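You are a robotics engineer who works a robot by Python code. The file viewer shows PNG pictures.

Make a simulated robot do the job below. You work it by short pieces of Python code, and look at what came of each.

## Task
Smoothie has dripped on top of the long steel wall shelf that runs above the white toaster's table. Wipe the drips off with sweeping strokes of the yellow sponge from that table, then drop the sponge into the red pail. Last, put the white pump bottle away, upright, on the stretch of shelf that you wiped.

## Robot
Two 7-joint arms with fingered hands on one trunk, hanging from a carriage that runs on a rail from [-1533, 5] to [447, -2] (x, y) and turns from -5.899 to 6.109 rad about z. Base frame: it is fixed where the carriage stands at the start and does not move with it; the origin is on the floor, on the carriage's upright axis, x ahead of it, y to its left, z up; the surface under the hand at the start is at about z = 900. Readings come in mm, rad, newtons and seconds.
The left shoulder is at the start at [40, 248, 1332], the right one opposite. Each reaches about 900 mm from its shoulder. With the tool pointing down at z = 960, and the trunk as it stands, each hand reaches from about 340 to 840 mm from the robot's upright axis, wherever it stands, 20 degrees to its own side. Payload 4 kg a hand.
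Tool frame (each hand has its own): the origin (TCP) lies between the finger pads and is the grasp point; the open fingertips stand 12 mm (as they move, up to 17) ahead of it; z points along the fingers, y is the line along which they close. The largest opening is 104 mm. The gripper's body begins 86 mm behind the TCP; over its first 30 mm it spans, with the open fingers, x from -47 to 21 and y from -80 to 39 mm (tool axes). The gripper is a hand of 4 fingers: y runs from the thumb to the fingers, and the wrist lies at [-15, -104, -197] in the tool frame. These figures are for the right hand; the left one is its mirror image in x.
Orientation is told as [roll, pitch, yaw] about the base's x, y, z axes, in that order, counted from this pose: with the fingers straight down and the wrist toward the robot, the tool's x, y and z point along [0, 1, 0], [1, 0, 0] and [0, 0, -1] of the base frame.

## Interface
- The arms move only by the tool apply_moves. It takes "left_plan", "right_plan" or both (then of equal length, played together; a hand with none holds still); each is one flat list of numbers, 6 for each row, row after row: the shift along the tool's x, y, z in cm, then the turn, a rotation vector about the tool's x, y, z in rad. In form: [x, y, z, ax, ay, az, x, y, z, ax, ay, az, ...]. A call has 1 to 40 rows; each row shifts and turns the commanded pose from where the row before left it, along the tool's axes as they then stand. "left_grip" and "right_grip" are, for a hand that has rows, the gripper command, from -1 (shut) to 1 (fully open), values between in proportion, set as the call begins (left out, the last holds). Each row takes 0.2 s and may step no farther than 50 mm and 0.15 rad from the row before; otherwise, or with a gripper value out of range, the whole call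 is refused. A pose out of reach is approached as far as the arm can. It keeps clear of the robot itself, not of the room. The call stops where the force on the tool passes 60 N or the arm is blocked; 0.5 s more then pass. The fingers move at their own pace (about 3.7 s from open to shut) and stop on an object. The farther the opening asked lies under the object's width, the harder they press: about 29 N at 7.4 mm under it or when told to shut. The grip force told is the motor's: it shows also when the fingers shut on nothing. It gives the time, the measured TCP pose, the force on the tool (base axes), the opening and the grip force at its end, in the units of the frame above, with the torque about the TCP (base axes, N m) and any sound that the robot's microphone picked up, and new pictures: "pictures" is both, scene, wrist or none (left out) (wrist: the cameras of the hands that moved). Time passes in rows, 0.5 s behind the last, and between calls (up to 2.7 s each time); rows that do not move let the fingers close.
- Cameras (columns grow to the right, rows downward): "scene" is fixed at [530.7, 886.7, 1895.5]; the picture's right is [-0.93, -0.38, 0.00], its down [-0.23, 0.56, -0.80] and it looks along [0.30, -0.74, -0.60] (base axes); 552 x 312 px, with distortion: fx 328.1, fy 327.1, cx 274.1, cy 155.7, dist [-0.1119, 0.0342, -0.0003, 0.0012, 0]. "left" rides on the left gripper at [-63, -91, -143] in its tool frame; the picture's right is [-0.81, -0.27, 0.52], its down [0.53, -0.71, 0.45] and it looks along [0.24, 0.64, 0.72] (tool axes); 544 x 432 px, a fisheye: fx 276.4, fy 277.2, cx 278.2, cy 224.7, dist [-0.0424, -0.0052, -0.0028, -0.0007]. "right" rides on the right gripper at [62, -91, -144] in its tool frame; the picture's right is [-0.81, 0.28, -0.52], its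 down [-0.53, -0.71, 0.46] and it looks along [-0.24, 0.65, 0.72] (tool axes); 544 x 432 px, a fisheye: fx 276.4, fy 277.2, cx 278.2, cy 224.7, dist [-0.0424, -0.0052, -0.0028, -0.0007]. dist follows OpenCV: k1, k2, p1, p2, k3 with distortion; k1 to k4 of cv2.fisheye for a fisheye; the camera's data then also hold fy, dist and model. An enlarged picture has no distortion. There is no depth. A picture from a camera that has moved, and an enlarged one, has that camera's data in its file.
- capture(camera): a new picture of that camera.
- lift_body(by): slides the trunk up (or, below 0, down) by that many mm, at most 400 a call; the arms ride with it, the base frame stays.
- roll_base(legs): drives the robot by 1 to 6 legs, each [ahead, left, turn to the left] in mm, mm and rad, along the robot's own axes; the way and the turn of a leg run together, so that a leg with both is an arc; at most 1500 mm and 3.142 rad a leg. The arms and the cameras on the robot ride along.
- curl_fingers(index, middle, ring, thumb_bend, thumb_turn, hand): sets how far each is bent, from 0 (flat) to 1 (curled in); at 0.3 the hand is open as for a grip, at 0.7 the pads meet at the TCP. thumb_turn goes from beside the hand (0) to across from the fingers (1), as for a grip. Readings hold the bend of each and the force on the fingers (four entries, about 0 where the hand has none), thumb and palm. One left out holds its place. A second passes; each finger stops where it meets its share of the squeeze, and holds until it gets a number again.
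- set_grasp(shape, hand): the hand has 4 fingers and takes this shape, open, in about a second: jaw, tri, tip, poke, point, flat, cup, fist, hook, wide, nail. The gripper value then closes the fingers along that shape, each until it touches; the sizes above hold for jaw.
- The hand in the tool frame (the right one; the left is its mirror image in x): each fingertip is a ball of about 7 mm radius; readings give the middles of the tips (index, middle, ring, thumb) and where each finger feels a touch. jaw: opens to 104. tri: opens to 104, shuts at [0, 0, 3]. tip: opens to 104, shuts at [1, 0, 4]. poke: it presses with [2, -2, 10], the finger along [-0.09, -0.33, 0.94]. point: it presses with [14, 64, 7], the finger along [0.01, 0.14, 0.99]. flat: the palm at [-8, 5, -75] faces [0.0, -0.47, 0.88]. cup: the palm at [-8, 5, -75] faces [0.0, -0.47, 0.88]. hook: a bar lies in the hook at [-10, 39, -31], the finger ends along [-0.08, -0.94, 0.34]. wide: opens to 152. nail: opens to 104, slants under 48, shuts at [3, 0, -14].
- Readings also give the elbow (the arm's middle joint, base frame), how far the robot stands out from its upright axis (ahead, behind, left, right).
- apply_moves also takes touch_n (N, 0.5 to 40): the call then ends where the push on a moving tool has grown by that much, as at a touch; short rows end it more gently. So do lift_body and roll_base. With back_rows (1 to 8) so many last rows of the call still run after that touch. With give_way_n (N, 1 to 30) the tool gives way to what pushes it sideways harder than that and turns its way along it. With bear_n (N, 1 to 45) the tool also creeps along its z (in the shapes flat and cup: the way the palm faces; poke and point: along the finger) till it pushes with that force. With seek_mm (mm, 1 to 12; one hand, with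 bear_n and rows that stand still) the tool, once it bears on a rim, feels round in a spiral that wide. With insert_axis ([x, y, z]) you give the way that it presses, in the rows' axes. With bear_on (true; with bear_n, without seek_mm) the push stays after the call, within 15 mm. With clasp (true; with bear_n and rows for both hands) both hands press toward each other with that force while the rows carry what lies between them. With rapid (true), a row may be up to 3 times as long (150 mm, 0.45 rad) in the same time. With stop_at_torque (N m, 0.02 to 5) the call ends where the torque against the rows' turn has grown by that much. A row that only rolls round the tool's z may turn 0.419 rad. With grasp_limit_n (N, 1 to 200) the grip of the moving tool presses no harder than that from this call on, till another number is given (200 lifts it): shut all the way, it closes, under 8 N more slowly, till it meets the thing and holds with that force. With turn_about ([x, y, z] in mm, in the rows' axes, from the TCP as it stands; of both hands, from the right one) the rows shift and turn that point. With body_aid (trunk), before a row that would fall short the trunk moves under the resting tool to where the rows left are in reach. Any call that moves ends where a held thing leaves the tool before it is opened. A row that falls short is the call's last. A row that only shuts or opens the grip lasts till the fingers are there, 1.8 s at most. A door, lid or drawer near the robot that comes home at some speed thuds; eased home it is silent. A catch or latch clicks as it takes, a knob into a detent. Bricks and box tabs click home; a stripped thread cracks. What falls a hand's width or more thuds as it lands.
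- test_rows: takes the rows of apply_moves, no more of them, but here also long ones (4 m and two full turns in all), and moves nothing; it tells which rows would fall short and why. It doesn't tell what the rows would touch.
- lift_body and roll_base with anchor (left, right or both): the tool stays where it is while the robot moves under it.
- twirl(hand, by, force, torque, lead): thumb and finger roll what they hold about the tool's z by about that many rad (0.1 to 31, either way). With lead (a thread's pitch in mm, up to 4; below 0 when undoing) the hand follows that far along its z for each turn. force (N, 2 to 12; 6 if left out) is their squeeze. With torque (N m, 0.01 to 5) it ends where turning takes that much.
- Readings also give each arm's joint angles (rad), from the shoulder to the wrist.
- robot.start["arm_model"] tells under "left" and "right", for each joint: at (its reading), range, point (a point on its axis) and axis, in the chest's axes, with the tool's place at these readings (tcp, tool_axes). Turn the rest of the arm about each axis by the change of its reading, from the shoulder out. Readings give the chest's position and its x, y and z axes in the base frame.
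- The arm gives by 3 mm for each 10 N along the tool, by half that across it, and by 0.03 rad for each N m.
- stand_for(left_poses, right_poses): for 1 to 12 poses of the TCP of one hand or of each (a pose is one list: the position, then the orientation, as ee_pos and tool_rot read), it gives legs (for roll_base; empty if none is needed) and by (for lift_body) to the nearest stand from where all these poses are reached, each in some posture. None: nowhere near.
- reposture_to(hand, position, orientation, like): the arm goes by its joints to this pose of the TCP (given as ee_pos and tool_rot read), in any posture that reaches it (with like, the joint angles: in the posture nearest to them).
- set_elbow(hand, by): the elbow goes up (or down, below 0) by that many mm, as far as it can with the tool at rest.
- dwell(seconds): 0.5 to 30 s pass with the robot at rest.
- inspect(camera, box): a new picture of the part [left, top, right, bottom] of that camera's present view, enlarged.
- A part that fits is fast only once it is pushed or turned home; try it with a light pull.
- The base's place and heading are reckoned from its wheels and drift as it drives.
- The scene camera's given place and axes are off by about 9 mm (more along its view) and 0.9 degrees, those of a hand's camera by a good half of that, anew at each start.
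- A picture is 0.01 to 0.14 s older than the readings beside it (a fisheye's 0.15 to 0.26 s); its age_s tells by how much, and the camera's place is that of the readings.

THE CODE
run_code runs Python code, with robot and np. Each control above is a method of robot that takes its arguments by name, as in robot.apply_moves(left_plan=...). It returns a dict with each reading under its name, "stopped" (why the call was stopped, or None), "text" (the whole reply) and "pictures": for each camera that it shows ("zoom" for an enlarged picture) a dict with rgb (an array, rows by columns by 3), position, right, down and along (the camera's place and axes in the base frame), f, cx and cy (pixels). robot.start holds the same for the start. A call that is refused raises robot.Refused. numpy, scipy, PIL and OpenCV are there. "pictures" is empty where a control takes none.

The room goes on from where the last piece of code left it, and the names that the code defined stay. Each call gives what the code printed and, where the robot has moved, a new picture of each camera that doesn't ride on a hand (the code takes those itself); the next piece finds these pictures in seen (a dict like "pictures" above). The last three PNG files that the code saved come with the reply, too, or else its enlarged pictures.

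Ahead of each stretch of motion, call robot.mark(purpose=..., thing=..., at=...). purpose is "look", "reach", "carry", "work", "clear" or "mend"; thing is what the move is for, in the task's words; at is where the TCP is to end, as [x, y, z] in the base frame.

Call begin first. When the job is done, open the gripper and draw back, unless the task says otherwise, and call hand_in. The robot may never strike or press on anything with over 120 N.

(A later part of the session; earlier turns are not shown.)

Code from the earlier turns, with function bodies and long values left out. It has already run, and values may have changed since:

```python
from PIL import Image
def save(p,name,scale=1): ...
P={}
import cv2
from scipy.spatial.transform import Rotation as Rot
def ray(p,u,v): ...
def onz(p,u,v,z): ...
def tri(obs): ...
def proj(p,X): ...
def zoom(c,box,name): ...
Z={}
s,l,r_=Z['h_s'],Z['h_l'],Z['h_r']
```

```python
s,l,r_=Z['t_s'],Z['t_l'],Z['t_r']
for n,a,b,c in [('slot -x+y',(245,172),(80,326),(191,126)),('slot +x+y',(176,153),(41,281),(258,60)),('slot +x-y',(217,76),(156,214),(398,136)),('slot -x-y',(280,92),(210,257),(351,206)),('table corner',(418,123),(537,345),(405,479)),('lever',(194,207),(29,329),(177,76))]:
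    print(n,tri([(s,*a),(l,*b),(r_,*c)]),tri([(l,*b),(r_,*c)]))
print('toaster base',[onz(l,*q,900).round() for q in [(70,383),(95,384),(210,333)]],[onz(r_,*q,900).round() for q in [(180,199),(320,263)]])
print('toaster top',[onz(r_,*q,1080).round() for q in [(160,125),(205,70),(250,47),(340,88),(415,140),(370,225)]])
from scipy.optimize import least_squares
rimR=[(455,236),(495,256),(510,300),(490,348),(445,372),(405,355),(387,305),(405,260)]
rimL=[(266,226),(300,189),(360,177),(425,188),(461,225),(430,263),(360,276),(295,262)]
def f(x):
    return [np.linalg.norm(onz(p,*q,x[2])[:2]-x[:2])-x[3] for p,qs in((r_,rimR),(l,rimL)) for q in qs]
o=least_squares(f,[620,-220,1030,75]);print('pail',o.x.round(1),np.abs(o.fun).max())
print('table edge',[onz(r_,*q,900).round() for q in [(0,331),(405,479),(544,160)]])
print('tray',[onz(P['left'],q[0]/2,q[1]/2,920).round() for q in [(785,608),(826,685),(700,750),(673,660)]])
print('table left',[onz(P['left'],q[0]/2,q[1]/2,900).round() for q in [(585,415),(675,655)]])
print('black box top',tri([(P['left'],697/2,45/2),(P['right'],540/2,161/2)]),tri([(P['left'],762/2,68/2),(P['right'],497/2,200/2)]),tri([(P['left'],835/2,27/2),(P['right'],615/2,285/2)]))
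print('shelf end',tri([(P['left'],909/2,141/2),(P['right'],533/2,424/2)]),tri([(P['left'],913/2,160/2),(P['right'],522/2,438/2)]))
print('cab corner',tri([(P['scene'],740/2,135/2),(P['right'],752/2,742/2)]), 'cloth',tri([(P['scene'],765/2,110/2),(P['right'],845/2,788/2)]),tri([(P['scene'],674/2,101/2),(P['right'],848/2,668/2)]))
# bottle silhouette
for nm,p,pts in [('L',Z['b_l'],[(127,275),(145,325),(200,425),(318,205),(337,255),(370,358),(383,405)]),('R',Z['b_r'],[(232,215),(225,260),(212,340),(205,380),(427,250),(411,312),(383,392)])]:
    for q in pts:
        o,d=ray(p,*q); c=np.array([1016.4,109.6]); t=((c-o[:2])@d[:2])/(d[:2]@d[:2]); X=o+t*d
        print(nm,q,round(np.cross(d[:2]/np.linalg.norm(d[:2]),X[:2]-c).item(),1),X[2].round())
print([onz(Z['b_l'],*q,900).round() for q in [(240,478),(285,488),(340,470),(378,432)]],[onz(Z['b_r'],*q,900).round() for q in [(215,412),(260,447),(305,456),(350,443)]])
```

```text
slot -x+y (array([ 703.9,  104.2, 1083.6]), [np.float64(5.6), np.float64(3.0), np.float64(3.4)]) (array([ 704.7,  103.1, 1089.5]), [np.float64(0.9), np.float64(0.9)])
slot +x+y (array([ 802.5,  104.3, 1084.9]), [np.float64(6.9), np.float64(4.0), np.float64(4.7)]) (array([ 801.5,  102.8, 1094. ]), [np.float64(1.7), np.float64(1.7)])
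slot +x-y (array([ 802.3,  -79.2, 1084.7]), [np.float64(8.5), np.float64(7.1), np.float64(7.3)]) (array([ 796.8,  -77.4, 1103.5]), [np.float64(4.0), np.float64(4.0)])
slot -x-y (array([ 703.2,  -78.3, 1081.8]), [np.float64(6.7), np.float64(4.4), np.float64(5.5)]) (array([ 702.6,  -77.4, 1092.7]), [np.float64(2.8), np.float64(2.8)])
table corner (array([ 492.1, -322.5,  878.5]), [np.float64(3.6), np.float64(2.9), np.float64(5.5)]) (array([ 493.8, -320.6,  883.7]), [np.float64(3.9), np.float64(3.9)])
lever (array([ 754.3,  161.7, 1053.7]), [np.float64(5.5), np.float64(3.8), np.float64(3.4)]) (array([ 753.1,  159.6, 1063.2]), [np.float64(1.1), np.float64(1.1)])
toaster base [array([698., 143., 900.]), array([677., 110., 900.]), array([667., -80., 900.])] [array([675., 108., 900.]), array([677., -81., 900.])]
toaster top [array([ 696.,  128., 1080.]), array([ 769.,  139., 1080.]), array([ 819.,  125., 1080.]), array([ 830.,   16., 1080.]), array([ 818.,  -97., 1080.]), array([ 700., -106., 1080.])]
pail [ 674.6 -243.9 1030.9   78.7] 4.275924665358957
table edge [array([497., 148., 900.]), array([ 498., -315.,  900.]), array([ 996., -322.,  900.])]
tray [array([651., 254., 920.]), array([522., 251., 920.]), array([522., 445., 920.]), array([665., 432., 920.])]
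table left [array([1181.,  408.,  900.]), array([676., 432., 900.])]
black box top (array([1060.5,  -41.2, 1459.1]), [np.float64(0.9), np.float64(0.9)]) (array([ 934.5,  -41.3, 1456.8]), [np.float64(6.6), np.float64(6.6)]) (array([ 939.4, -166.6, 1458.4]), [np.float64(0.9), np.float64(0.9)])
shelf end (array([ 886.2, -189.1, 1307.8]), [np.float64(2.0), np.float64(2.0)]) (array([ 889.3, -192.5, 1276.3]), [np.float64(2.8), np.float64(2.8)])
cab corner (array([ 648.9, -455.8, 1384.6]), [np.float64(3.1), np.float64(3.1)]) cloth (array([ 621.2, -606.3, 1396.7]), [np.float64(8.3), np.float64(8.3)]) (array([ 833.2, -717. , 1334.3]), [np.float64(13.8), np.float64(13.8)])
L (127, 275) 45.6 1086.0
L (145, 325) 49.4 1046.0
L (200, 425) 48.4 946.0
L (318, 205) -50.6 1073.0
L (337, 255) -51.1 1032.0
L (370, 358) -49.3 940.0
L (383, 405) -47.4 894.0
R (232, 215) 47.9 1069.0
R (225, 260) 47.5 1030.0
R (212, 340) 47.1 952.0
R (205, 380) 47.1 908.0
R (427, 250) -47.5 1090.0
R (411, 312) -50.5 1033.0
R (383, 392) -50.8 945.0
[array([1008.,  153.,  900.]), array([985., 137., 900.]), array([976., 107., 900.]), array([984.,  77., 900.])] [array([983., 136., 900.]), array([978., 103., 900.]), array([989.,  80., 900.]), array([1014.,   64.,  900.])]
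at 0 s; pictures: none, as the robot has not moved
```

```python
R0=np.array([[0,1,0],[1,0,0],[0,0,-1.]]).T
def Rrpy(r,p,y): return Rot.from_euler('xyz',[r,p,y]).as_matrix()@R0
def rpy(R): return Rot.from_matrix(R@R0.T).as_euler('xyz')
def Rdown(deg): return Rrpy(0,0,np.radians(deg))
def Rside(head,pitch=0):
    h=np.radians(head);p=np.radians(pitch)
    z=np.array([np.cos(h)*np.cos(p),np.sin(h)*np.cos(p),-np.sin(p)]);y=np.array([-np.sin(h),np.cos(h),0]);return np.stack([np.cross(y,z),y,z],1)
AM=robot.start['arm_model']['left']
def fk(q,chest=(0,0,1332),CR=np.eye(3)):
    R=np.eye(3);t=np.zeros(3);pts=[]
    for i in range(7):
        a=np.array(AM['axis'][i]);a=a/np.linalg.norm(a);p=np.array(AM['point'][i])
        pts.append(R@p+t)
        Ri=Rot.from_rotvec(a*(q[i]-AM['at'][i])).as_matrix()
        t=R@(p-Ri@p)+t;R=R@Ri
    return CR@(R@np.array(AM['tcp'])+t)+chest,CR@R@np.array(AM['tool_axes']).T,np.array(pts)@CR.T+chest
LO,HI=np.array(AM['range']).T
def ik(p,R,q0,chest=(0,0,1332),CR=np.eye(3),w=1.0,mid=0.3):
    q0=np.clip(q0,LO+1e-3,HI-1e-3)
    def f(q):
        P_,R_,_=fk(q,chest,CR)
        return np.r_[P_-p,300*Rot.from_matrix(R_@R.T).as_rotvec(),w*(q-q0),mid*(q-(LO+HI)/2)/(HI-LO)*2]
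    o=least_squares(f,q0,bounds=(LO,HI));return o.x,np.linalg.norm(o.fun[:6])
from scipy.interpolate import CubicSpline, PchipInterpolator
from scipy.spatial.transform import Slerp
def path(wps,step=35,astep=0.11,ease=True,nmin=1):
    ps=np.array([w[0] for w in wps],float);Rs=Rot.from_matrix(np.array([w[1] for w in wps]))
    seg=[max(np.linalg.norm(ps[i+1]-ps[i])/step,(Rs[i].inv()*Rs[i+1]).magnitude()/astep,1e-3) for i in range(len(ps)-1)]
    s=np.r_[0,np.cumsum(seg)];sp=PchipInterpolator(s,ps);sl=Slerp(s,Rs)
    n=max(nmin,int(np.ceil(s[-1]))+(2 if ease else 0))
    w=np.ones(n)
    if ease and n>=5: w[0]=w[-1]=.3;w[1]=w[-2]=.7
    u=np.clip(np.r_[0,np.cumsum(w)]/w.sum()*s[-1],0,s[-1])
    return [(sp(x),sl(x).as_matrix()) for x in u]
def rows(ps):
    out=[]
    for (p,R),(p2,R2) in zip(ps[:-1],ps[1:]):
        out+=list(R.T@(p2-p)/10)+list(Rot.from_matrix(R.T@R2).as_rotvec())
    return [float(x) for x in out]
S=robot.start
def cur(): return np.array(S['left_ee_pos'],float),Rrpy(*S['left_tool_rot'])
def show(r,keys=('stopped','time_s','left_ee_pos','left_tool_rot','left_contact_force','left_wrist_torque','left_gripper_width','left_grip_force','left_finger forces','left_fingertips','left_joint angles','left_elbow','right_ee_pos','chest position')):
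    for k in keys: print(k,np.asarray(r.get(k)).tolist())
def sim(ps,q,chest,every=3,CR=np.eye(3)):
    for i,(p,R) in enumerate(ps):
        q,e=ik(p,R,q,np.array(chest,float),CR)
        if i%every==0 or i==len(ps)-1:
            pts=fk(q,np.array(chest,float),CR)[2];print(i,p.round(),q.round(2),round(e,1),'el',pts[3].round(),'wr',pts[5].round())
    return q
q=np.array(S['left_joint angles'])
p1=path([cur(),((585,100,1200),Rdown(-60)),((598,67,1030),Rdown(-69.5))])
q=sim(p1,q,(0,0,1332))
print(robot.test_rows(left_plan=rows(p1))['text'])
q=sim(path([p1[-1],((598,67,920),Rdown(-69.5))]),q,(0,0,1332))
q=sim(path([((598,67,920),Rdown(-69.5)),((590,100,1100),Rdown(-65)),((650,340,1400),Rdown(-30))]),q,(0,0,1332))
print('wipe')
C=(350,0,1332)
q=sim(path([((1000,340,1400),Rdown(-30)),((1015,415,1323),Rdown(-30)),((985,260,1323),Rdown(-30))]),q,C)
print('pail')
q=sim(path([((985,300,1323),Rdown(-30)),((960,300,1370),Rdown(-30)),((760,240,1350),Rdown(-45)),((680,-100,1230),Rdown(-80)),((675,-244,1080),Rdown(-90))]),q,C)
qp=q
print('bottle')
q=sim(path([((675,-244,1080),Rdown(-90)),((680,-150,1190),Rdown(-90)),((780,220,1170),Rside(-70,45)),((930,270,1030),Rside(-60,10)),((1018,109,1000),Rside(-60,10))]),q,C)
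```

```text
0 [ 541.  289. 1542.] [ 1.94  0.68 -0.87  1.33  1.21 -2.01  0.49] 0.0 el [ 282.  433. 1448.] wr [ 437.  305. 1739.]
3 [ 550.  246. 1488.] [ 1.79  0.69 -0.84  1.48  1.28 -1.91  0.48] 0.0 el [ 293.  438. 1411.] wr [ 450.  279. 1685.]
6 [ 562.  189. 1403.] [ 1.59  0.7  -0.83  1.62  1.34 -1.73  0.37] 0.0 el [ 303.  439. 1359.] wr [ 474.  247. 1600.]
9 [ 573.  142. 1315.] [ 1.41  0.68 -0.86  1.68  1.36 -1.56  0.18] 0.0 el [ 307.  434. 1310.] wr [ 504.  222. 1512.]
12 [ 583.  107. 1224.] [ 1.26  0.64 -0.9   1.64  1.4  -1.41 -0.11] 0.0 el [ 308.  421. 1266.] wr [ 537.  202. 1422.]
15 [ 591.   83. 1130.] [ 1.13  0.58 -0.97  1.57  1.38 -1.28 -0.31] 0.0 el [ 305.  406. 1226.] wr [ 559.  183. 1327.]
18 [ 597.   68. 1040.] [ 1.02  0.52 -1.02  1.45  1.36 -1.16 -0.49] 0.0 el [ 299.  388. 1193.] wr [ 574.  171. 1237.]
19 [ 598.   67. 1030.] [ 1.01  0.52 -1.02  1.43  1.36 -1.15 -0.52] 0.0 el [ 299.  386. 1189.] wr [ 575.  170. 1227.]
every row is in reach
left fingertips at the last pose, as now bent (base frame): [[612.0, 10.0, 1027.0], [628.0, 16.0, 1025.0], [645.0, 21.0, 1029.0], [576.0, 122.0, 1028.0]]
0 [ 598.   67. 1030.] [ 1.01  0.52 -1.02  1.43  1.36 -1.15 -0.52] 0.0 el [ 299.  386. 1189.] wr [ 575.  170. 1227.]
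3 [598.  67. 975.] [ 0.94  0.49 -1.04  1.36  1.34 -1.07 -0.59] 0.0 el [ 291.  378. 1169.] wr [ 575.  170. 1172.]
6 [598.  67. 920.] [ 0.88  0.45 -1.06  1.26  1.33 -0.99 -0.67] 0.0 el [ 284.  366. 1150.] wr [ 575.  170. 1117.]
0 [598.  67. 920.] [ 0.88  0.45 -1.05  1.26  1.33 -0.99 -0.68] 0.0 el [ 284.  366. 1150.] wr [ 575.  170. 1117.]
3 [593.  74. 990.] [ 0.94  0.53 -1.02  1.43  1.32 -1.09 -0.53] 0.0 el [ 286.  389. 1171.] wr [ 567.  177. 1187.]
6 [ 590.   96. 1087.] [ 1.04  0.61 -0.96  1.56  1.37 -1.23 -0.39] 0.0 el [ 292.  413. 1206.] wr [ 560.  197. 1284.]
9 [ 593.  130. 1174.] [ 1.16  0.67 -0.89  1.62  1.39 -1.35 -0.22] 0.0 el [ 294.  432. 1242.] wr [ 549.  226. 1371.]
12 [ 605.  184. 1256.] [ 1.29  0.72 -0.83  1.57  1.41 -1.47 -0.12] 0.0 el [ 294.  446. 1280.] wr [ 546.  272. 1453.]
15 [ 624.  254. 1332.] [ 1.44  0.74 -0.79  1.41  1.41 -1.59 -0.11] 0.0 el [ 294.  452. 1321.] wr [ 552.  332. 1529.]
18 [ 647.  331. 1394.] [ 1.62  0.72 -0.79  1.13  1.34 -1.67 -0.19] 0.0 el [ 298.  445. 1365.] wr [ 565.  397. 1591.]
19 [ 650.  340. 1400.] [ 1.64  0.71 -0.79  1.09  1.33 -1.68 -0.21] 0.0 el [ 299.  442. 1371.] wr [ 567.  405. 1597.]
wipe
0 [1000.  340. 1400.] [ 1.64  0.71 -0.79  1.09  1.33 -1.68 -0.21] 0.0 el [ 649.  442. 1371.] wr [ 917.  405. 1597.]
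3 [1013.  404. 1339.] [ 1.52  0.79 -0.76  1.04  1.34 -1.6  -0.36] 0.0 el [ 635.  463. 1342.] wr [ 930.  469. 1536.]
6 [1011.  394. 1323.] [ 1.47  0.8  -0.74  1.11  1.34 -1.58 -0.33] 0.0 el [ 631.  467. 1329.] wr [ 928.  460. 1520.]
9 [ 989.  279. 1323.] [ 1.41  0.75 -0.77  1.4   1.3  -1.58 -0.02] 0.0 el [ 642.  455. 1314.] wr [ 906.  344. 1520.]
10 [ 985.  260. 1323.] [ 1.41  0.74 -0.78  1.43  1.29 -1.58  0.03] 0.0 el [ 645.  450. 1313.] wr [ 902.  325. 1520.]
pail
0 [ 985.  300. 1323.] [ 1.4   0.79 -0.75  1.4   1.32 -1.58 -0.05] 0.0 el [ 634.  464. 1313.] wr [ 902.  365. 1520.]
3 [ 951.  300. 1370.] [ 1.46  0.81 -0.71  1.45  1.37 -1.68 -0.01] 0.0 el [ 629.  470. 1330.] wr [ 869.  366. 1567.]
6 [ 843.  278. 1363.] [ 1.33  1.01 -0.59  1.85  1.58 -1.7   0.11] 0.0 el [ 577.  515. 1312.] wr [ 770.  354. 1560.]
9 [ 758.  237. 1349.] [ 1.24  1.12 -0.51  2.14  1.75 -1.66  0.2 ] 0.0 el [ 544.  534. 1308.] wr [ 695.  323. 1546.]
12 [ 724.  166. 1328.] [ 1.26  1.   -0.57  2.25  1.75 -1.62  0.27] 0.0 el [ 578.  512. 1299.] wr [ 677.  260. 1526.]
15 [ 700.   62. 1297.] [ 1.33  0.74 -0.77  2.3   1.61 -1.56  0.37] 0.0 el [ 643.  450. 1291.] wr [ 669.  163. 1494.]
18 [ 684.  -46. 1257.] [ 1.35  0.45 -1.    2.21  1.44 -1.47  0.38] 0.0 el [ 690.  367. 1283.] wr [ 670.   59. 1455.]
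21 [ 678. -130. 1209.] [ 1.33  0.24 -1.17  2.05  1.32 -1.36  0.3 ] 0.0 el [ 706.  299. 1268.] wr [ 679.  -25. 1406.]
24 [ 676. -201. 1137.] [ 1.26  0.08 -1.33  1.86  1.2  -1.23  0.2 ] 0.0 el [ 703.  244. 1241.] wr [ 685.  -96. 1334.]
27 [ 675. -244. 1080.] [ 1.2  -0.03 -1.42  1.7   1.15 -1.13  0.1 ] 0.0 el [ 693.  208. 1219.] wr [ 690. -139. 1277.]
bottle
0 [ 675. -244. 1080.] [ 1.2  -0.03 -1.42  1.7   1.15 -1.13  0.1 ] 0.0 el [ 693.  208. 1218.] wr [ 690. -139. 1277.]
3 [ 677. -198. 1149.] [ 1.28  0.08 -1.3   1.85  1.27 -1.24  0.13] 0.0 el [ 704.  245. 1246.] wr [ 692.  -93. 1346.]
6 [ 682. -131. 1190.] [ 1.29  0.28 -1.19  2.04  1.34 -1.28  0.2 ] 0.0 el [ 701.  309. 1255.] wr [ 692.  -19. 1383.]
9 [ 689.  -63. 1189.] [ 1.18  0.56 -1.1   2.27  1.26 -1.21  0.46] 0.0 el [ 662.  398. 1233.] wr [ 679.   72. 1367.]
12 [ 700.    6. 1188.] [ 1.03  0.87 -0.98  2.45  1.21 -1.09  0.68] 0.0 el [ 596.  479. 1229.] wr [ 662.  155. 1350.]
15 [ 714.   73. 1185.] [ 0.76  1.12 -0.73  2.51  1.21 -0.97  0.82] 9.9 el [ 516.  532. 1233.] wr [ 658.  225. 1335.]
18 [ 733.  134. 1181.] [ 0.18  1.14 -0.15  2.51  1.19 -0.98  0.9 ] 19.7 el [ 445.  541. 1200.] wr [ 656.  285. 1320.]
21 [ 756.  186. 1176.] [-0.84  1.49  0.76  2.51  1.09 -0.64  1.35] 18.2 el [ 400.  573. 1311.] wr [ 647.  322. 1307.]
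24 [ 785.  224. 1168.] [-1.15  1.43  1.01  2.51  0.85 -0.65  1.76] 7.7 el [ 379.  573. 1309.] wr [ 640.  337. 1290.]
27 [ 858.  257. 1094.] [-0.33  1.28 -0.07  2.2   0.31 -0.27  2.11] 0.0 el [ 388.  558. 1231.] wr [ 683.  378. 1163.]
30 [ 936.  269. 1027.] [ 0.01  0.9  -0.37  1.76  0.29  0.02  2.01] 0.0 el [ 420.  495. 1121.] wr [ 748.  388. 1047.]
33 [ 990.  198. 1005.] [ 0.22  0.67 -0.52  1.59  0.24 -0.05  1.92] 0.0 el [ 475.  439. 1081.] wr [ 801.  316. 1025.]
36 [1018.  109. 1000.] [ 0.3   0.41 -0.53  1.49  0.15 -0.14  1.82] 0.0 el [ 505.  364. 1050.] wr [ 829.  227. 1019.]
at 0 s; pictures: scene
```

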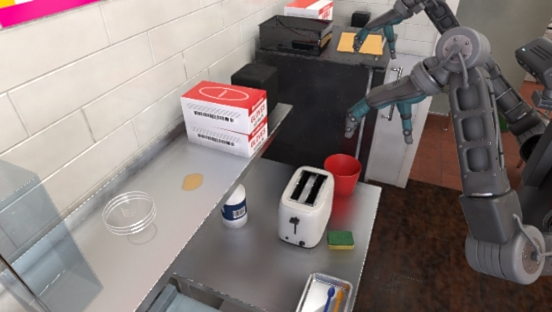

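```python
CMD=cur()
def go(wps,step=35,astep=0.11,ease=True,nmin=1,start=None,pad=0,**kw):
    global S,CMD
    ps=path([start or CMD]+[(np.array(p,float),R) for p,R in wps],step,astep,ease,nmin)
    pl=rows(ps)+[0.]*6*pad
    r=robot.apply_moves(left_plan=pl,**kw);S=r
    CMD=ps[-1] if not r['stopped'] and 'bear_n' not in kw else cur()
    return r
robot.mark(purpose='reach',thing='yellow sponge',at=[592,65,920])
r=go([((580,98,1200),Rdown(-60)),((592,65,1010),Rdown(-69.5))],step=40,left_grip=0.75,pictures='both')
show(r)
save(r['pictures']['left'],'a.png',2)
L1=r['pictures']['left']
print(proj(L1,[[598,67,927]]))
```

```text
stopped None
time_s 3.9
left_ee_pos [592.2, 66.3, 1009.1]
left_tool_rot [0.002, 0.001, -1.208]
left_contact_force [1.1, -0.2, 0.6]
left_wrist_torque [-0.01, 0.04, 0.01]
left_gripper_width 90.0
left_grip_force 0.3
left_finger forces [0.1, 0.1, 0.1, 0.1, 0.0, 0.0]
left_fingertips [[-6.2, 51.9, 4.1], [11.1, 53.1, 4.1], [26.7, 53.5, 0.5], [-0.2, -54.0, 2.9]]
left_joint angles [1.077, 0.562, -1.19, 1.435, 1.44, -1.026, -0.501]
left_elbow [299.6, 397.0, 1202.3]
right_ee_pos [618.1, -150.1, 1561.4]
chest position [-0.7, -0.5, 1332.6]
[[318.90157102 305.23953173]]
at 4 s; pictures: scene, a.png
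```

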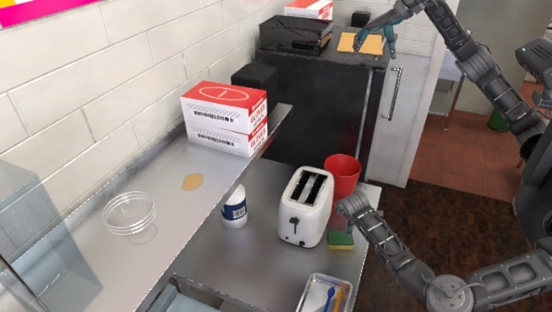

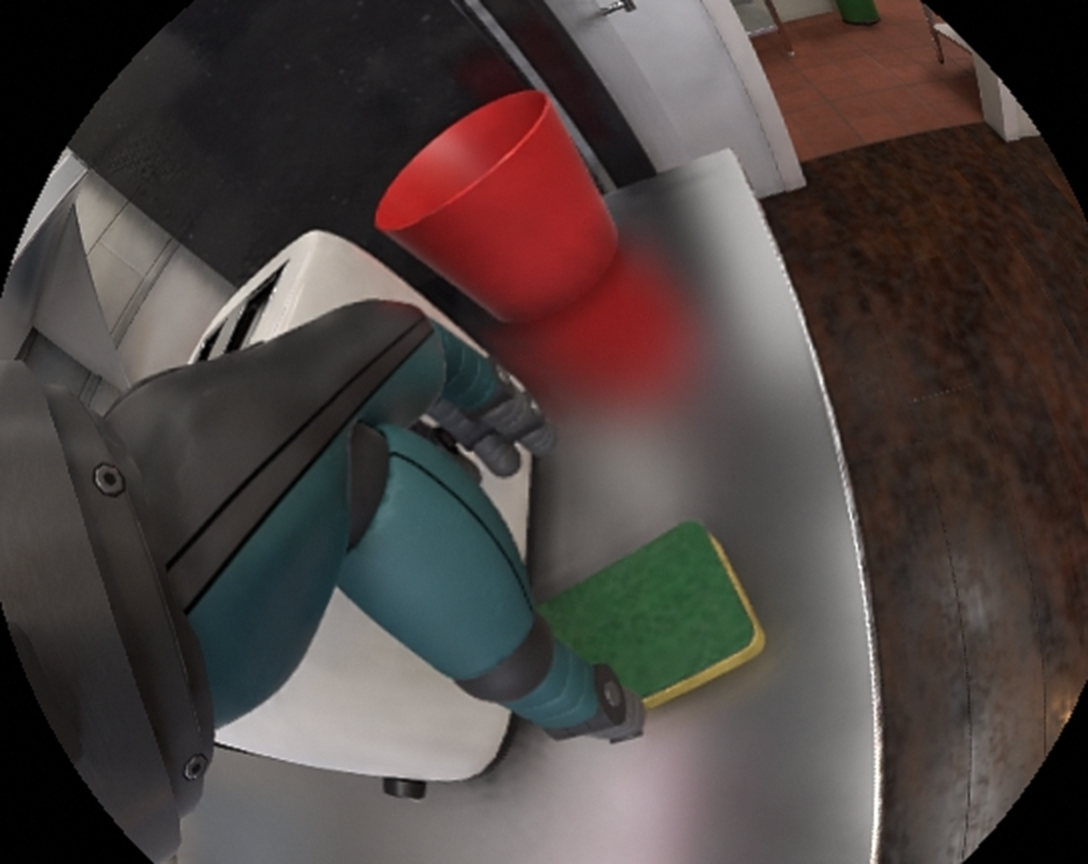

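```python
Z['sp2']=zoom('left',[255,240,400,385],'a.png')
Z['pail2']=zoom('left',[180,35,380,175],'b.png')
```

```text
a.png (544, 544, 3) {'position': array([ 502.1,  129.1, 1151.5]), 'right': array([-0.854 , -0.0302, -0.5195]), 'down': array([ 0.2457,  0.8566, -0.4537]), 'along': array([ 0.4587, -0.5151, -0.7241]), 'f': 800.5, 'cx': 86.3, 'cy': -44.7, 'age_s': 0.204}
b.png (544, 544, 3) {'position': array([ 502.1,  129.1, 1151.5]), 'right': array([-0.854 , -0.0302, -0.5195]), 'down': array([ 0.2457,  0.8566, -0.4537]), 'along': array([ 0.4587, -0.5151, -0.7241]), 'f': 567.8, 'cx': 266.1, 'cy': 581.5, 'age_s': 0.204}
at 4 s; pictures: a.png, b.png
```

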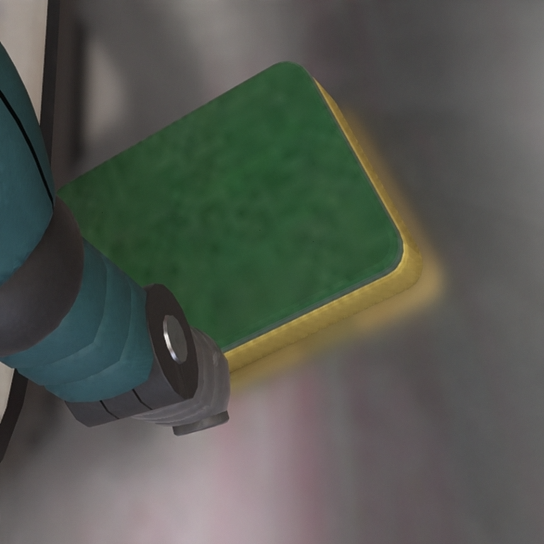

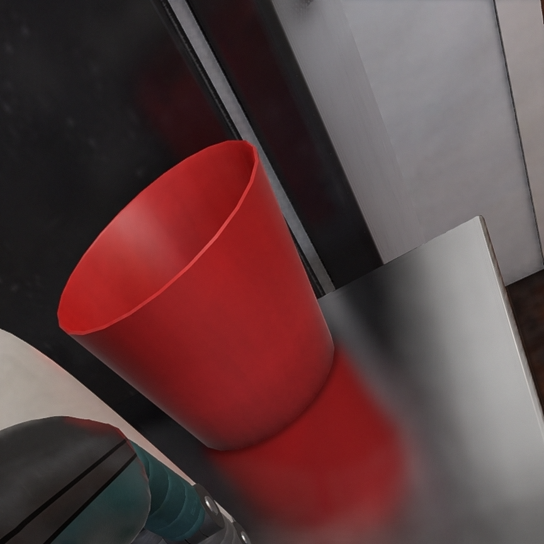

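```python
z2=Z['sp2']
print('C',tri([(z2,298,52),(Z['sp_l'],333,242)]),tri([(z2,298,52),(Z['sp_l'],333,242),(Z['sp_r'],363,300)]))
print('D',tri([(z2,411,259),(Z['sp_l'],265,319)]),tri([(z2,411,259),(Z['sp_l'],265,319),(Z['sp_r'],247,297)]))
for z in (922,927,932): print(z,[onz(z2,*q,z).round(1) for q in [(298,52),(411,259),(60,189),(224,347)]])
print('bottom edge', [onz(z2,*q,z).round(1) for q in [(230,371),(400,289)] for z in (895,900)])
print('table corner',tri([(Z['pail2'],480,215),(Z['t_l'],537,345)]),tri([(Z['pail2'],480,215),(Z['t_l'],537,345),(Z['t_r'],405,479)]))
rim2=[(58,318),(85,255),(150,184),(225,141),(257,155),(235,215),(170,283),(90,333)]
def f(x):
    return [np.linalg.norm(onz(p,*q,x[2])[:2]-x[:2])-x[3] for p,qs in((Z['t_r'],rimR),(Z['t_l'],rimL),(Z['pail2'],rim2)) for q in qs]
o=least_squares(f,[620,-220,1030,75]);print('pail',o.x.round(1),np.abs(o.fun).max())
```

```text
C (array([568.7,  18.2, 912.5]), [np.float64(2.4), np.float64(2.4)]) (array([567.9,  20.1, 917.3]), [np.float64(2.1), np.float64(2.8), np.float64(0.7)])
D (array([535.6,  93.5, 974.3]), [np.float64(3.2), np.float64(3.2)]) (array([544.6,  82.7, 917. ]), [np.float64(3.7), np.float64(3.7), np.float64(0.5)])
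922 [array([567.9,  24. , 922. ]), array([544.7,  87.1, 922. ]), array([654.8,  56.9, 922. ]), array([597.9, 106.7, 922. ])]
927 [array([566.4,  26.3, 927. ]), array([543.8,  88.1, 927. ]), array([651.5,  58.5, 927. ]), array([595.8, 107.2, 927. ])]
932 [array([565. ,  28.6, 932. ]), array([542.9,  89. , 932. ]), array([648.1,  60.1, 932. ]), array([593.7, 107.7, 932. ])]
bottom edge [array([607.6, 110.7, 895. ]), array([605.5, 111. , 900. ]), array([554.1,  90.1, 895. ]), array([553.1,  90.9, 900. ])]
table corner (array([ 491.4, -315.6,  892.9]), [np.float64(1.8), np.float64(1.8)]) (array([ 493.6, -317.5,  891.2]), [np.float64(0.9), np.float64(4.0), np.float64(4.3)])
pail [ 675.8 -244.5 1028.4   79.9] 4.163700335462067
at 4 s; pictures: none, as the robot has not moved
```

```python
Z['f_l']=zoom('left',[225,185,295,255],'a.png')
Z['f_s']=zoom('scene',[305,200,385,255],'b.png')
Z['f_r']=zoom('right',[40,250,140,350],'c.png')
p,R=cur();tips=p+np.array(S['left_fingertips'])@R.T
print(tips)
for k,n in (('f_l','a.png'),('f_s','b.png'),('f_r','c.png')):
    im=np.ascontiguousarray(Z[k]['rgb']).astype(np.uint8).copy();im=cv2.resize(im,None,fx=2,fy=2,interpolation=cv2.INTER_CUBIC)
    uv=proj(Z[k],tips);print(k,uv.round(1))
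    for t,(u,v) in zip(tips,uv):
        rr=7*Z[k]['f']/((t-Z[k]['position'])@Z[k]['along'])
        cv2.circle(im,(int(2*u),int(2*v)),int(2*rr),(255,255,0),1)
    Image.fromarray(im).save(n)
```

```text
a.png (544, 544, 3) {'position': array([ 502.1,  129.1, 1151.5]), 'right': array([-0.854 , -0.0302, -0.5195]), 'down': array([ 0.2457,  0.8566, -0.4537]), 'along': array([ 0.4587, -0.5151, -0.7241]), 'f': 2029.4, 'cx': 408.8, 'cy': 307.6, 'age_s': 0.204}
b.png (315, 552, 3) {'position': array([ 530.7,  886.7, 1895.5]), 'right': array([-0.9268, -0.3754,  0.    ]), 'down': array([-0.2261,  0.5581, -0.7983]), 'along': array([ 0.2997, -0.7399, -0.6022]), 'f': 1802.1, 'cx': -120.3, 'cy': -244.9, 'age_s': 0.092}
c.png (544, 544, 3) {'position': array([ 526.9,  -89. , 1703. ]), 'right': array([ 0.2765, -0.8104,  0.5165]), 'down': array([-0.7132, -0.5332, -0.4548]), 'along': array([ 0.644 , -0.2425, -0.7255]), 'f': 592.4, 'cx': 872.9, 'cy': 12.9, 'age_s': 0.188}
[[ 604.82856616   15.58473595 1004.93571027]
 [ 621.42832379   20.60239789 1004.96911023]
 [ 636.14937409   25.75875658 1008.5999012 ]
 [ 572.85336548  116.71880384 1006.25360724]]
f_l [[ 330.6  254.9]
 [ 198.   334.4]
 [  63.5  393.6]
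 [ 625.9 1331.8]]
f_s [[266.6  66.7]
 [240.4  64.9]
 [217.5  60.3]
 [282.7 191.4]]
f_r [[400.4 242.8]
 [409.2 222.8]
 [415.9 204.5]
 [245.5 225.9]]
at 4 s; pictures: a.png, b.png, c.png
```

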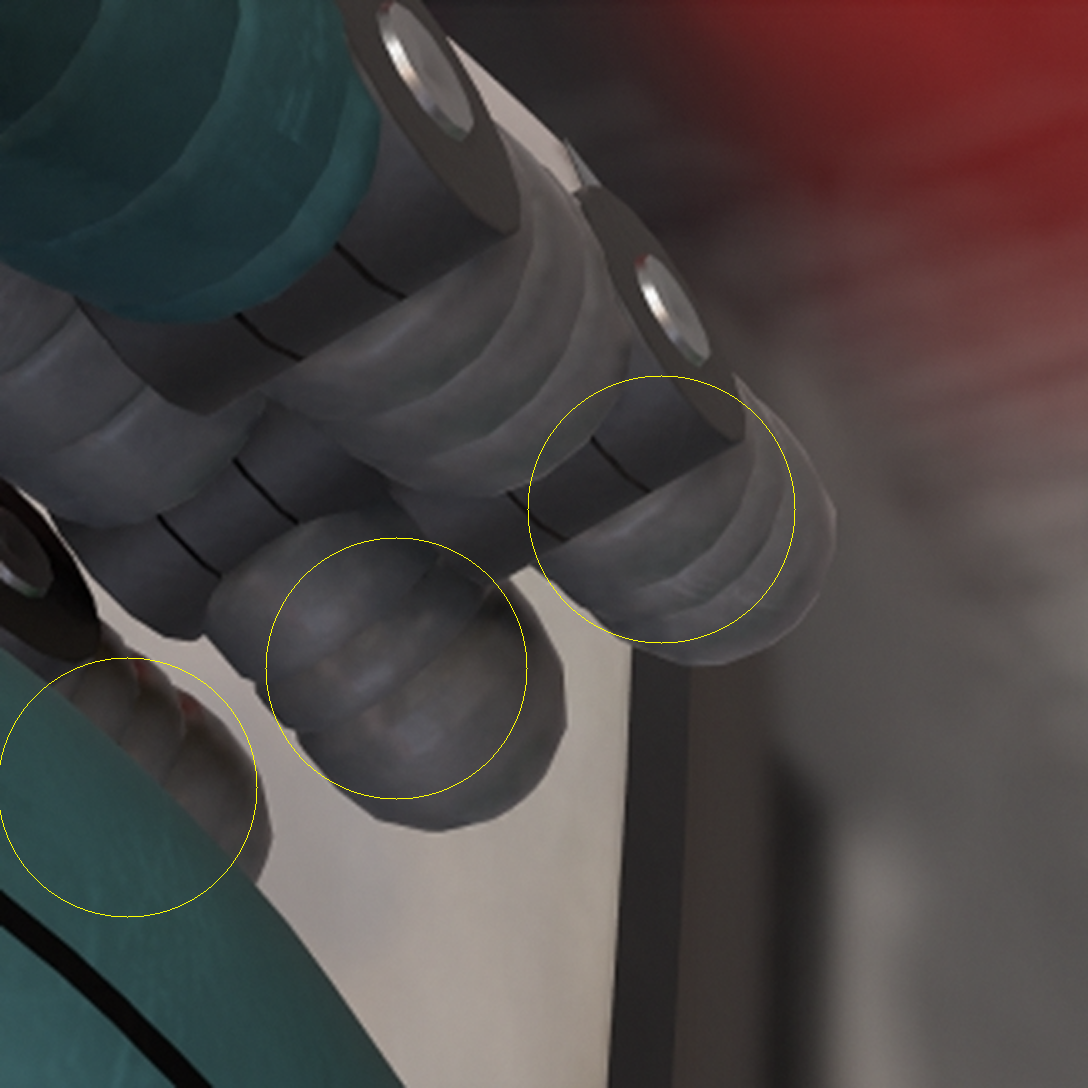

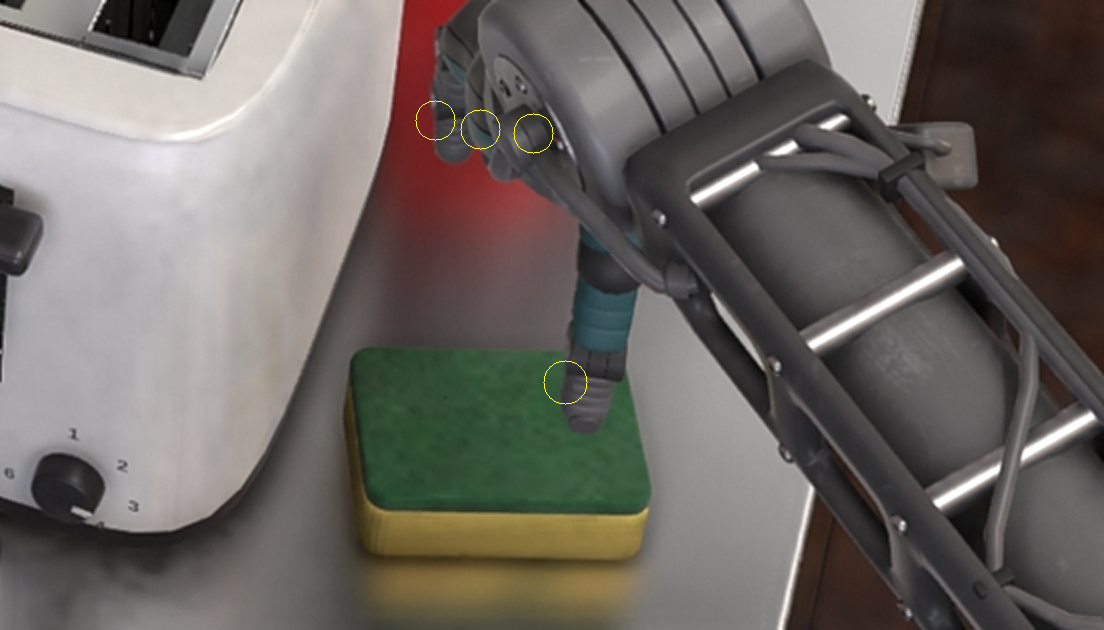

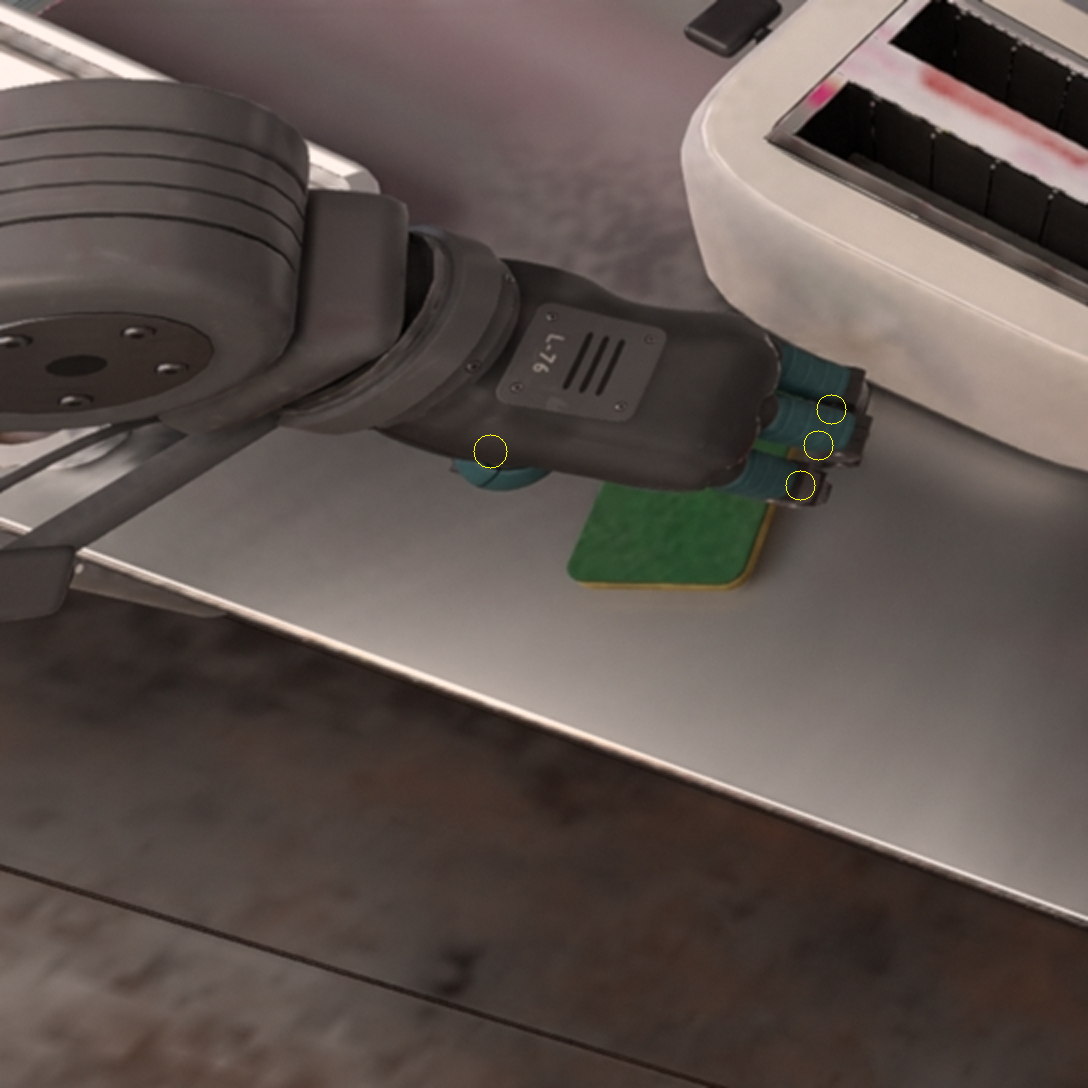

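```python
def which(k): return {'s':0,'l':1,'r':2}[k]
OBS={
'spA':[('s','sp_s',214,181),('l','sp_l',115,222),('r','sp_r',305,161)],
'spB':[('s','sp_s',208,107),('l','sp_l',177,151),('r','sp_r',409,169)],
'spC':[('s','sp_s',331,110),('l','sp_l',333,242),('r','sp_r',363,300),('l','sp2',298,52)],
'spD':[('s','sp_s',347,184),('l','sp_l',265,319),('r','sp_r',247,297),('l','sp2',411,259)],
'slot1':[('s','t_s',245,172),('l','t_l',80,326),('r','t_r',191,126)],
'slot2':[('s','t_s',176,153),('l','t_l',41,281),('r','t_r',258,60)],
'slot4':[('s','t_s',280,92),('l','t_l',210,257),('r','t_r',351,206)],
'tc':[('s','t_s',418,123),('l','t_l',537,345),('r','t_r',405,479),('l','pail2',480,215)],
'lever':[('s','t_s',194,207),('l','t_l',29,329),('r','t_r',177,76)],
'bc1':[('s','b_s',324,150),('l','b_l',297,377),('r','b_r',263,351)],
'bc2':[('s','b_s',327,186),('l','b_l',312,414),('r','b_r',256,388)],
'neck':[('l','b_l',190,182),('r','b_r',348,173)],
'drip':[('s','h_s',289,159),('l','h_l',253,336),('r','h_r',376,400)],
'box':[('s','h_s',414,108),('l','h_l',435,291),('r','h_r',425,486)],
'boxtop':[('l','h_l',345,108),('r','h_r',431,372)],
}
FIX=[(tips[0],'l','f_l',351,265),(tips[1],'l','f_l',216,349),(tips[2],'s','f_s',227,72),(tips[1],'s','f_s',252,80),(tips[3],'s','f_s',292,205)]
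CAL=np.zeros((3,6))
def fixcam(p,c,cal=None):
    x=(CAL if cal is None else cal)[which(c)]
    A=np.stack([p['right'],p['down'],p['along']],1);B=A@Rot.from_rotvec(x[3:]).as_matrix()
    q=dict(p);q['position']=np.array(p['position'])+A@x[:3];q['right'],q['down'],q['along']=B.T;return q
def bundle():
    names=list(OBS);X0=[tri([(Z[k],u,v) for c,k,u,v in OBS[n]])[0] for n in names]
    def f(x):
        cal=x[:18].reshape(3,6);X=x[18:].reshape(-1,3);res=[]
        def rs(Xp,c,k,u,v):
            o,d=ray(fixcam(Z[k],c,cal),u,v);w=Xp-o;return np.cross(w/np.linalg.norm(w),d)/0.002
        for n,Xp in zip(names,X):
            for ob in OBS[n]: res+=list(rs(Xp,*ob))
        for ob in FIX: res+=list(rs(*ob))
        res+=list((cal/np.array([[6,6,9,.01,.01,.01],[3,3,4,.006,.006,.006],[3,3,4,.006,.006,.006]])).ravel())
        return res
    o=least_squares(f,np.r_[np.zeros(18),np.ravel(X0)],x_scale='jac',loss='soft_l1')
    sd=np.sqrt(np.diag(np.linalg.inv(o.jac.T@o.jac)))
    for n,X,s_ in zip(names,o.x[18:].reshape(-1,3),sd[18:].reshape(-1,3)): print(n,X.round(1),s_.round(1))
    print(o.x[:18].reshape(3,6).round(3),o.cost,np.abs(o.fun).max());return o.x[:18].reshape(3,6)
np.set_printoptions(suppress=True)
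CAL=bundle()
fs=fixcam(Z['f_s'],'s')
T=onz(fs,250,256,921);print(T)
for h in (26,28,30,32): print(h,proj(fs,[T-[0,0,h]]))
```

```text
spA [634.7 118.1 928.9] [1.8 1.9 4.8]
spB [657.1  57.1 933.2] [1.8 2.  4.6]
spC [569.7  23.6 927.4] [1.3 2.  3.9]
spD [546.8  84.8 927.4] [1.3 1.4 4.5]
slot1 [ 707.2  106.3 1091.3] [1.9 1.6 3.7]
slot2 [ 805.5  106.2 1092.3] [2.5 1.8 3.8]
slot4 [ 705.8  -73.9 1092. ] [2.1 2.2 3.7]
tc [ 498.1 -310.2  897. ] [1.8 3.7 2.8]
lever [ 757.3  163.2 1061.4] [2.2 1.7 3.9]
bc1 [ 975.6  114.2 1002.6] [4.  2.4 5.2]
bc2 [977.2 114.1 962.9] [4.2 2.5 5.8]
neck [1024.7  113.2 1117.6] [5.5 2.5 5.7]
drip [1005.2  341.8 1302.3] [4.4 2.4 3.4]
box [ 902.2  183.5 1302.5] [3.3 1.8 3. ]
boxtop [ 903.7  178.5 1469.3] [4.  1.8 2.6]
[[ -0.988  -4.177 -11.889   0.007  -0.005   0.007]
 [ -1.619  -1.845   4.319  -0.002  -0.003  -0.003]
 [ -1.124  -0.423   0.76   -0.001  -0.001   0.007]] 9.0442115011867 1.3210366307779529
[594.82441858  96.83583416 921.        ]
26 [[245.59305472 280.61086741]]
28 [[245.25887704 282.47373077]]
30 [[244.92535492 284.33293974]]
32 [[244.59248642 286.18850507]]
at 4 s; pictures: none, as the robot has not moved
```

```python
r=go([((594.5,67.5,918.5),Rdown(-69.5))],step=22)
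show(r,('stopped','left_ee_pos','left_contact_force','left_finger forces'))
if not r['stopped'] and abs(r['left_contact_force'][2])<4:
    r=robot.apply_moves(left_plan=[0.]*6*3,left_grip=-1,grasp_limit_n=22,pictures='both');S=r
    show(r)
    save(r['pictures']['left'],'a.png',2)
    zoom('scene',[305,205,385,260],'b.png')
```

```text
stopped None
left_ee_pos [593.4, 65.6, 916.2]
left_contact_force [-0.1, -0.1, 0.0]
left_finger forces [0.0, 0.0, 0.0, 0.0, 0.0, 0.0]
stopped None
time_s 10.8
left_ee_pos [592.8, 66.5, 916.6]
left_tool_rot [0.002, 0.003, -1.208]
left_contact_force [-0.1, -0.4, 1.3]
left_wrist_torque [0.01, 0.01, 0.01]
left_gripper_width 7.6
left_grip_force 22.3
left_finger forces [0.1, 0.1, 0.1, 0.0, 0.0, 0.0]
left_fingertips [[-4.3, -2.2, 2.7], [7.6, -1.0, 3.7], [28.7, 2.9, 1.8], [-3.1, -31.4, 2.8]]
left_joint angles [0.972, 0.503, -1.232, 1.286, 1.429, -0.895, -0.63]
left_elbow [293.7, 381.9, 1174.9]
right_ee_pos [618.2, -150.2, 1561.4]
chest position [0.6, 0.0, 1332.1]
b.png (315, 552, 3) {'position': array([ 530.7,  886.7, 1895.5]), 'right': array([-0.9268, -0.3754,  0.    ]), 'down': array([-0.2261,  0.5581, -0.7983]), 'along': array([ 0.2997, -0.7399, -0.6022]), 'f': 1796.5, 'cx': -119.6, 'cy': -271.8, 'age_s': 0.1}
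at 11 s; pictures: scene, a.png, b.png
```

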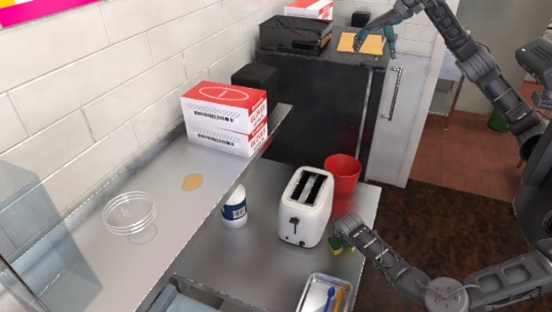

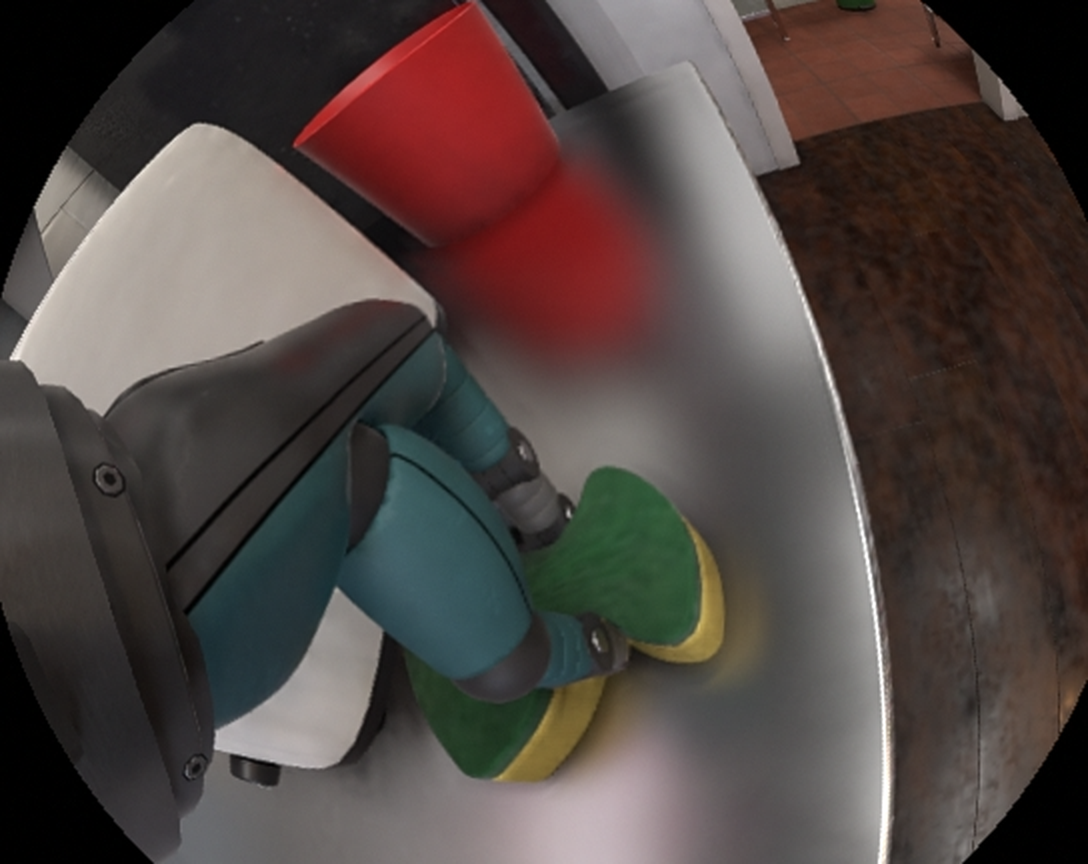

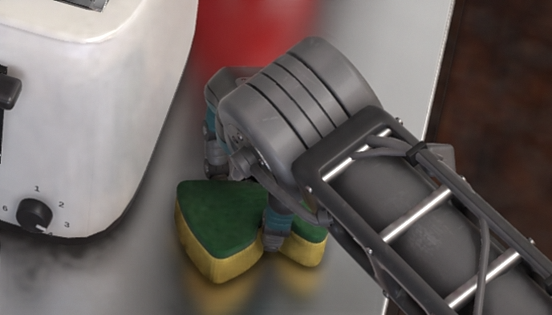

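```python
r=robot.apply_moves(left_plan=[0.]*6,left_grip=-0.3,pictures='wrist');S=r
show(r);print(r['text'])
save(r['pictures']['left'],'a.png',2)
zoom('scene',[305,205,385,260],'b.png')
```

```text
stopped None
time_s 12.1
left_ee_pos [592.7, 66.4, 916.4]
left_tool_rot [0.002, 0.001, -1.208]
left_contact_force [0.1, 0.1, -0.8]
left_wrist_torque [0.0, -0.01, -0.03]
left_gripper_width 40.7
left_grip_force 21.8
left_finger forces [0.0, 0.0, 0.0, 0.0, 0.0, 0.0]
left_fingertips [[-4.3, 27.5, 2.7], [11.9, 28.5, 2.8], [27.5, 28.7, 0.5], [-0.3, -20.0, 2.8]]
left_joint angles [0.972, 0.501, -1.232, 1.286, 1.429, -0.894, -0.63]
left_elbow [291.0, 379.8, 1170.7]
right_ee_pos [618.1, -150.2, 1561.4]
chest position [0.6, 0.0, 1332.1]
time_s: 12.1
left_ee_pos: [592.7, 66.4, 916.4]
left_tool_rot: [0.002, 0.001, -1.208]
left_contact_force: [0.1, 0.1, -0.8]
left_mean force: [-0.11, 0.03, 0.49]
left_wrist_torque: [0.0, -0.01, -0.03]
left_gripper_width: 40.7
left_grip_force: 21.8
left_shape: jaw
left_bend: [0.55, 0.54, 0.54, 0.58, 1.0]
left_finger forces: [0.0, 0.0, 0.0, 0.0, 0.0, 0.0]
left_fingertips: [[-4.3, 27.5, 2.7], [11.9, 28.5, 2.8], [27.5, 28.7, 0.5], [-0.3, -20.0, 2.8]]
left_joint angles: [0.972, 0.501, -1.232, 1.286, 1.429, -0.894, -0.63]
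left_elbow: [291.0, 379.8, 1170.7]
right_ee_pos: [618.1, -150.2, 1561.4]
right_tool_rot: [0.0, 0.0, 0.0]
right_contact_force: [-0.7, -0.7, 0.1]
right_mean force: [0.02, 0.02, -0.2]
right_wrist_torque: [-0.01, 0.0, 0.02]
right_gripper_width: 103.7
right_grip_force: 0.1
right_shape: jaw
right_bend: [0.3, 0.3, 0.3, 0.3, 0.97]
right_finger forces: [0.1, 0.0, 0.0, 0.0, 0.0, 0.0]
right_fingertips: [[5.6, 57.8, 2.8], [-10.7, 58.7, 4.2], [-28.8, 59.0, -0.4], [0.4, -59.3, 2.5]]
right_joint angles: [2.19, 0.293, -1.304, 0.838, -1.765, 1.745, -2.616]
right_elbow: [296.6, -311.6, 1523.0]
left joints allow a turn about the tool's z of: [1.047, -3.142]
trunk travel left (down, up): [-454.0, 309.0]
robot x, y, heading: [3.3, 2.4, -0.0]
stands out: [694.0, 94.0, 459.0, 391.0]
chest position: [0.6, 0.0, 1332.1]
chest axes: [[1.0, 0.0, 0.0], [0.0, 1.0, 0.0], [0.0, 0.0, 1.0]]
b.png (315, 552, 3) {'position': array([ 530.7,  886.7, 1895.5]), 'right': array([-0.9268, -0.3754,  0.    ]), 'down': array([-0.2261,  0.5581, -0.7983]), 'along': array([ 0.2997, -0.7399, -0.6022]), 'f': 1796.5, 'cx': -119.6, 'cy': -271.8, 'age_s': 0.061}
at 12 s; pictures: scene, a.png, b.png
```

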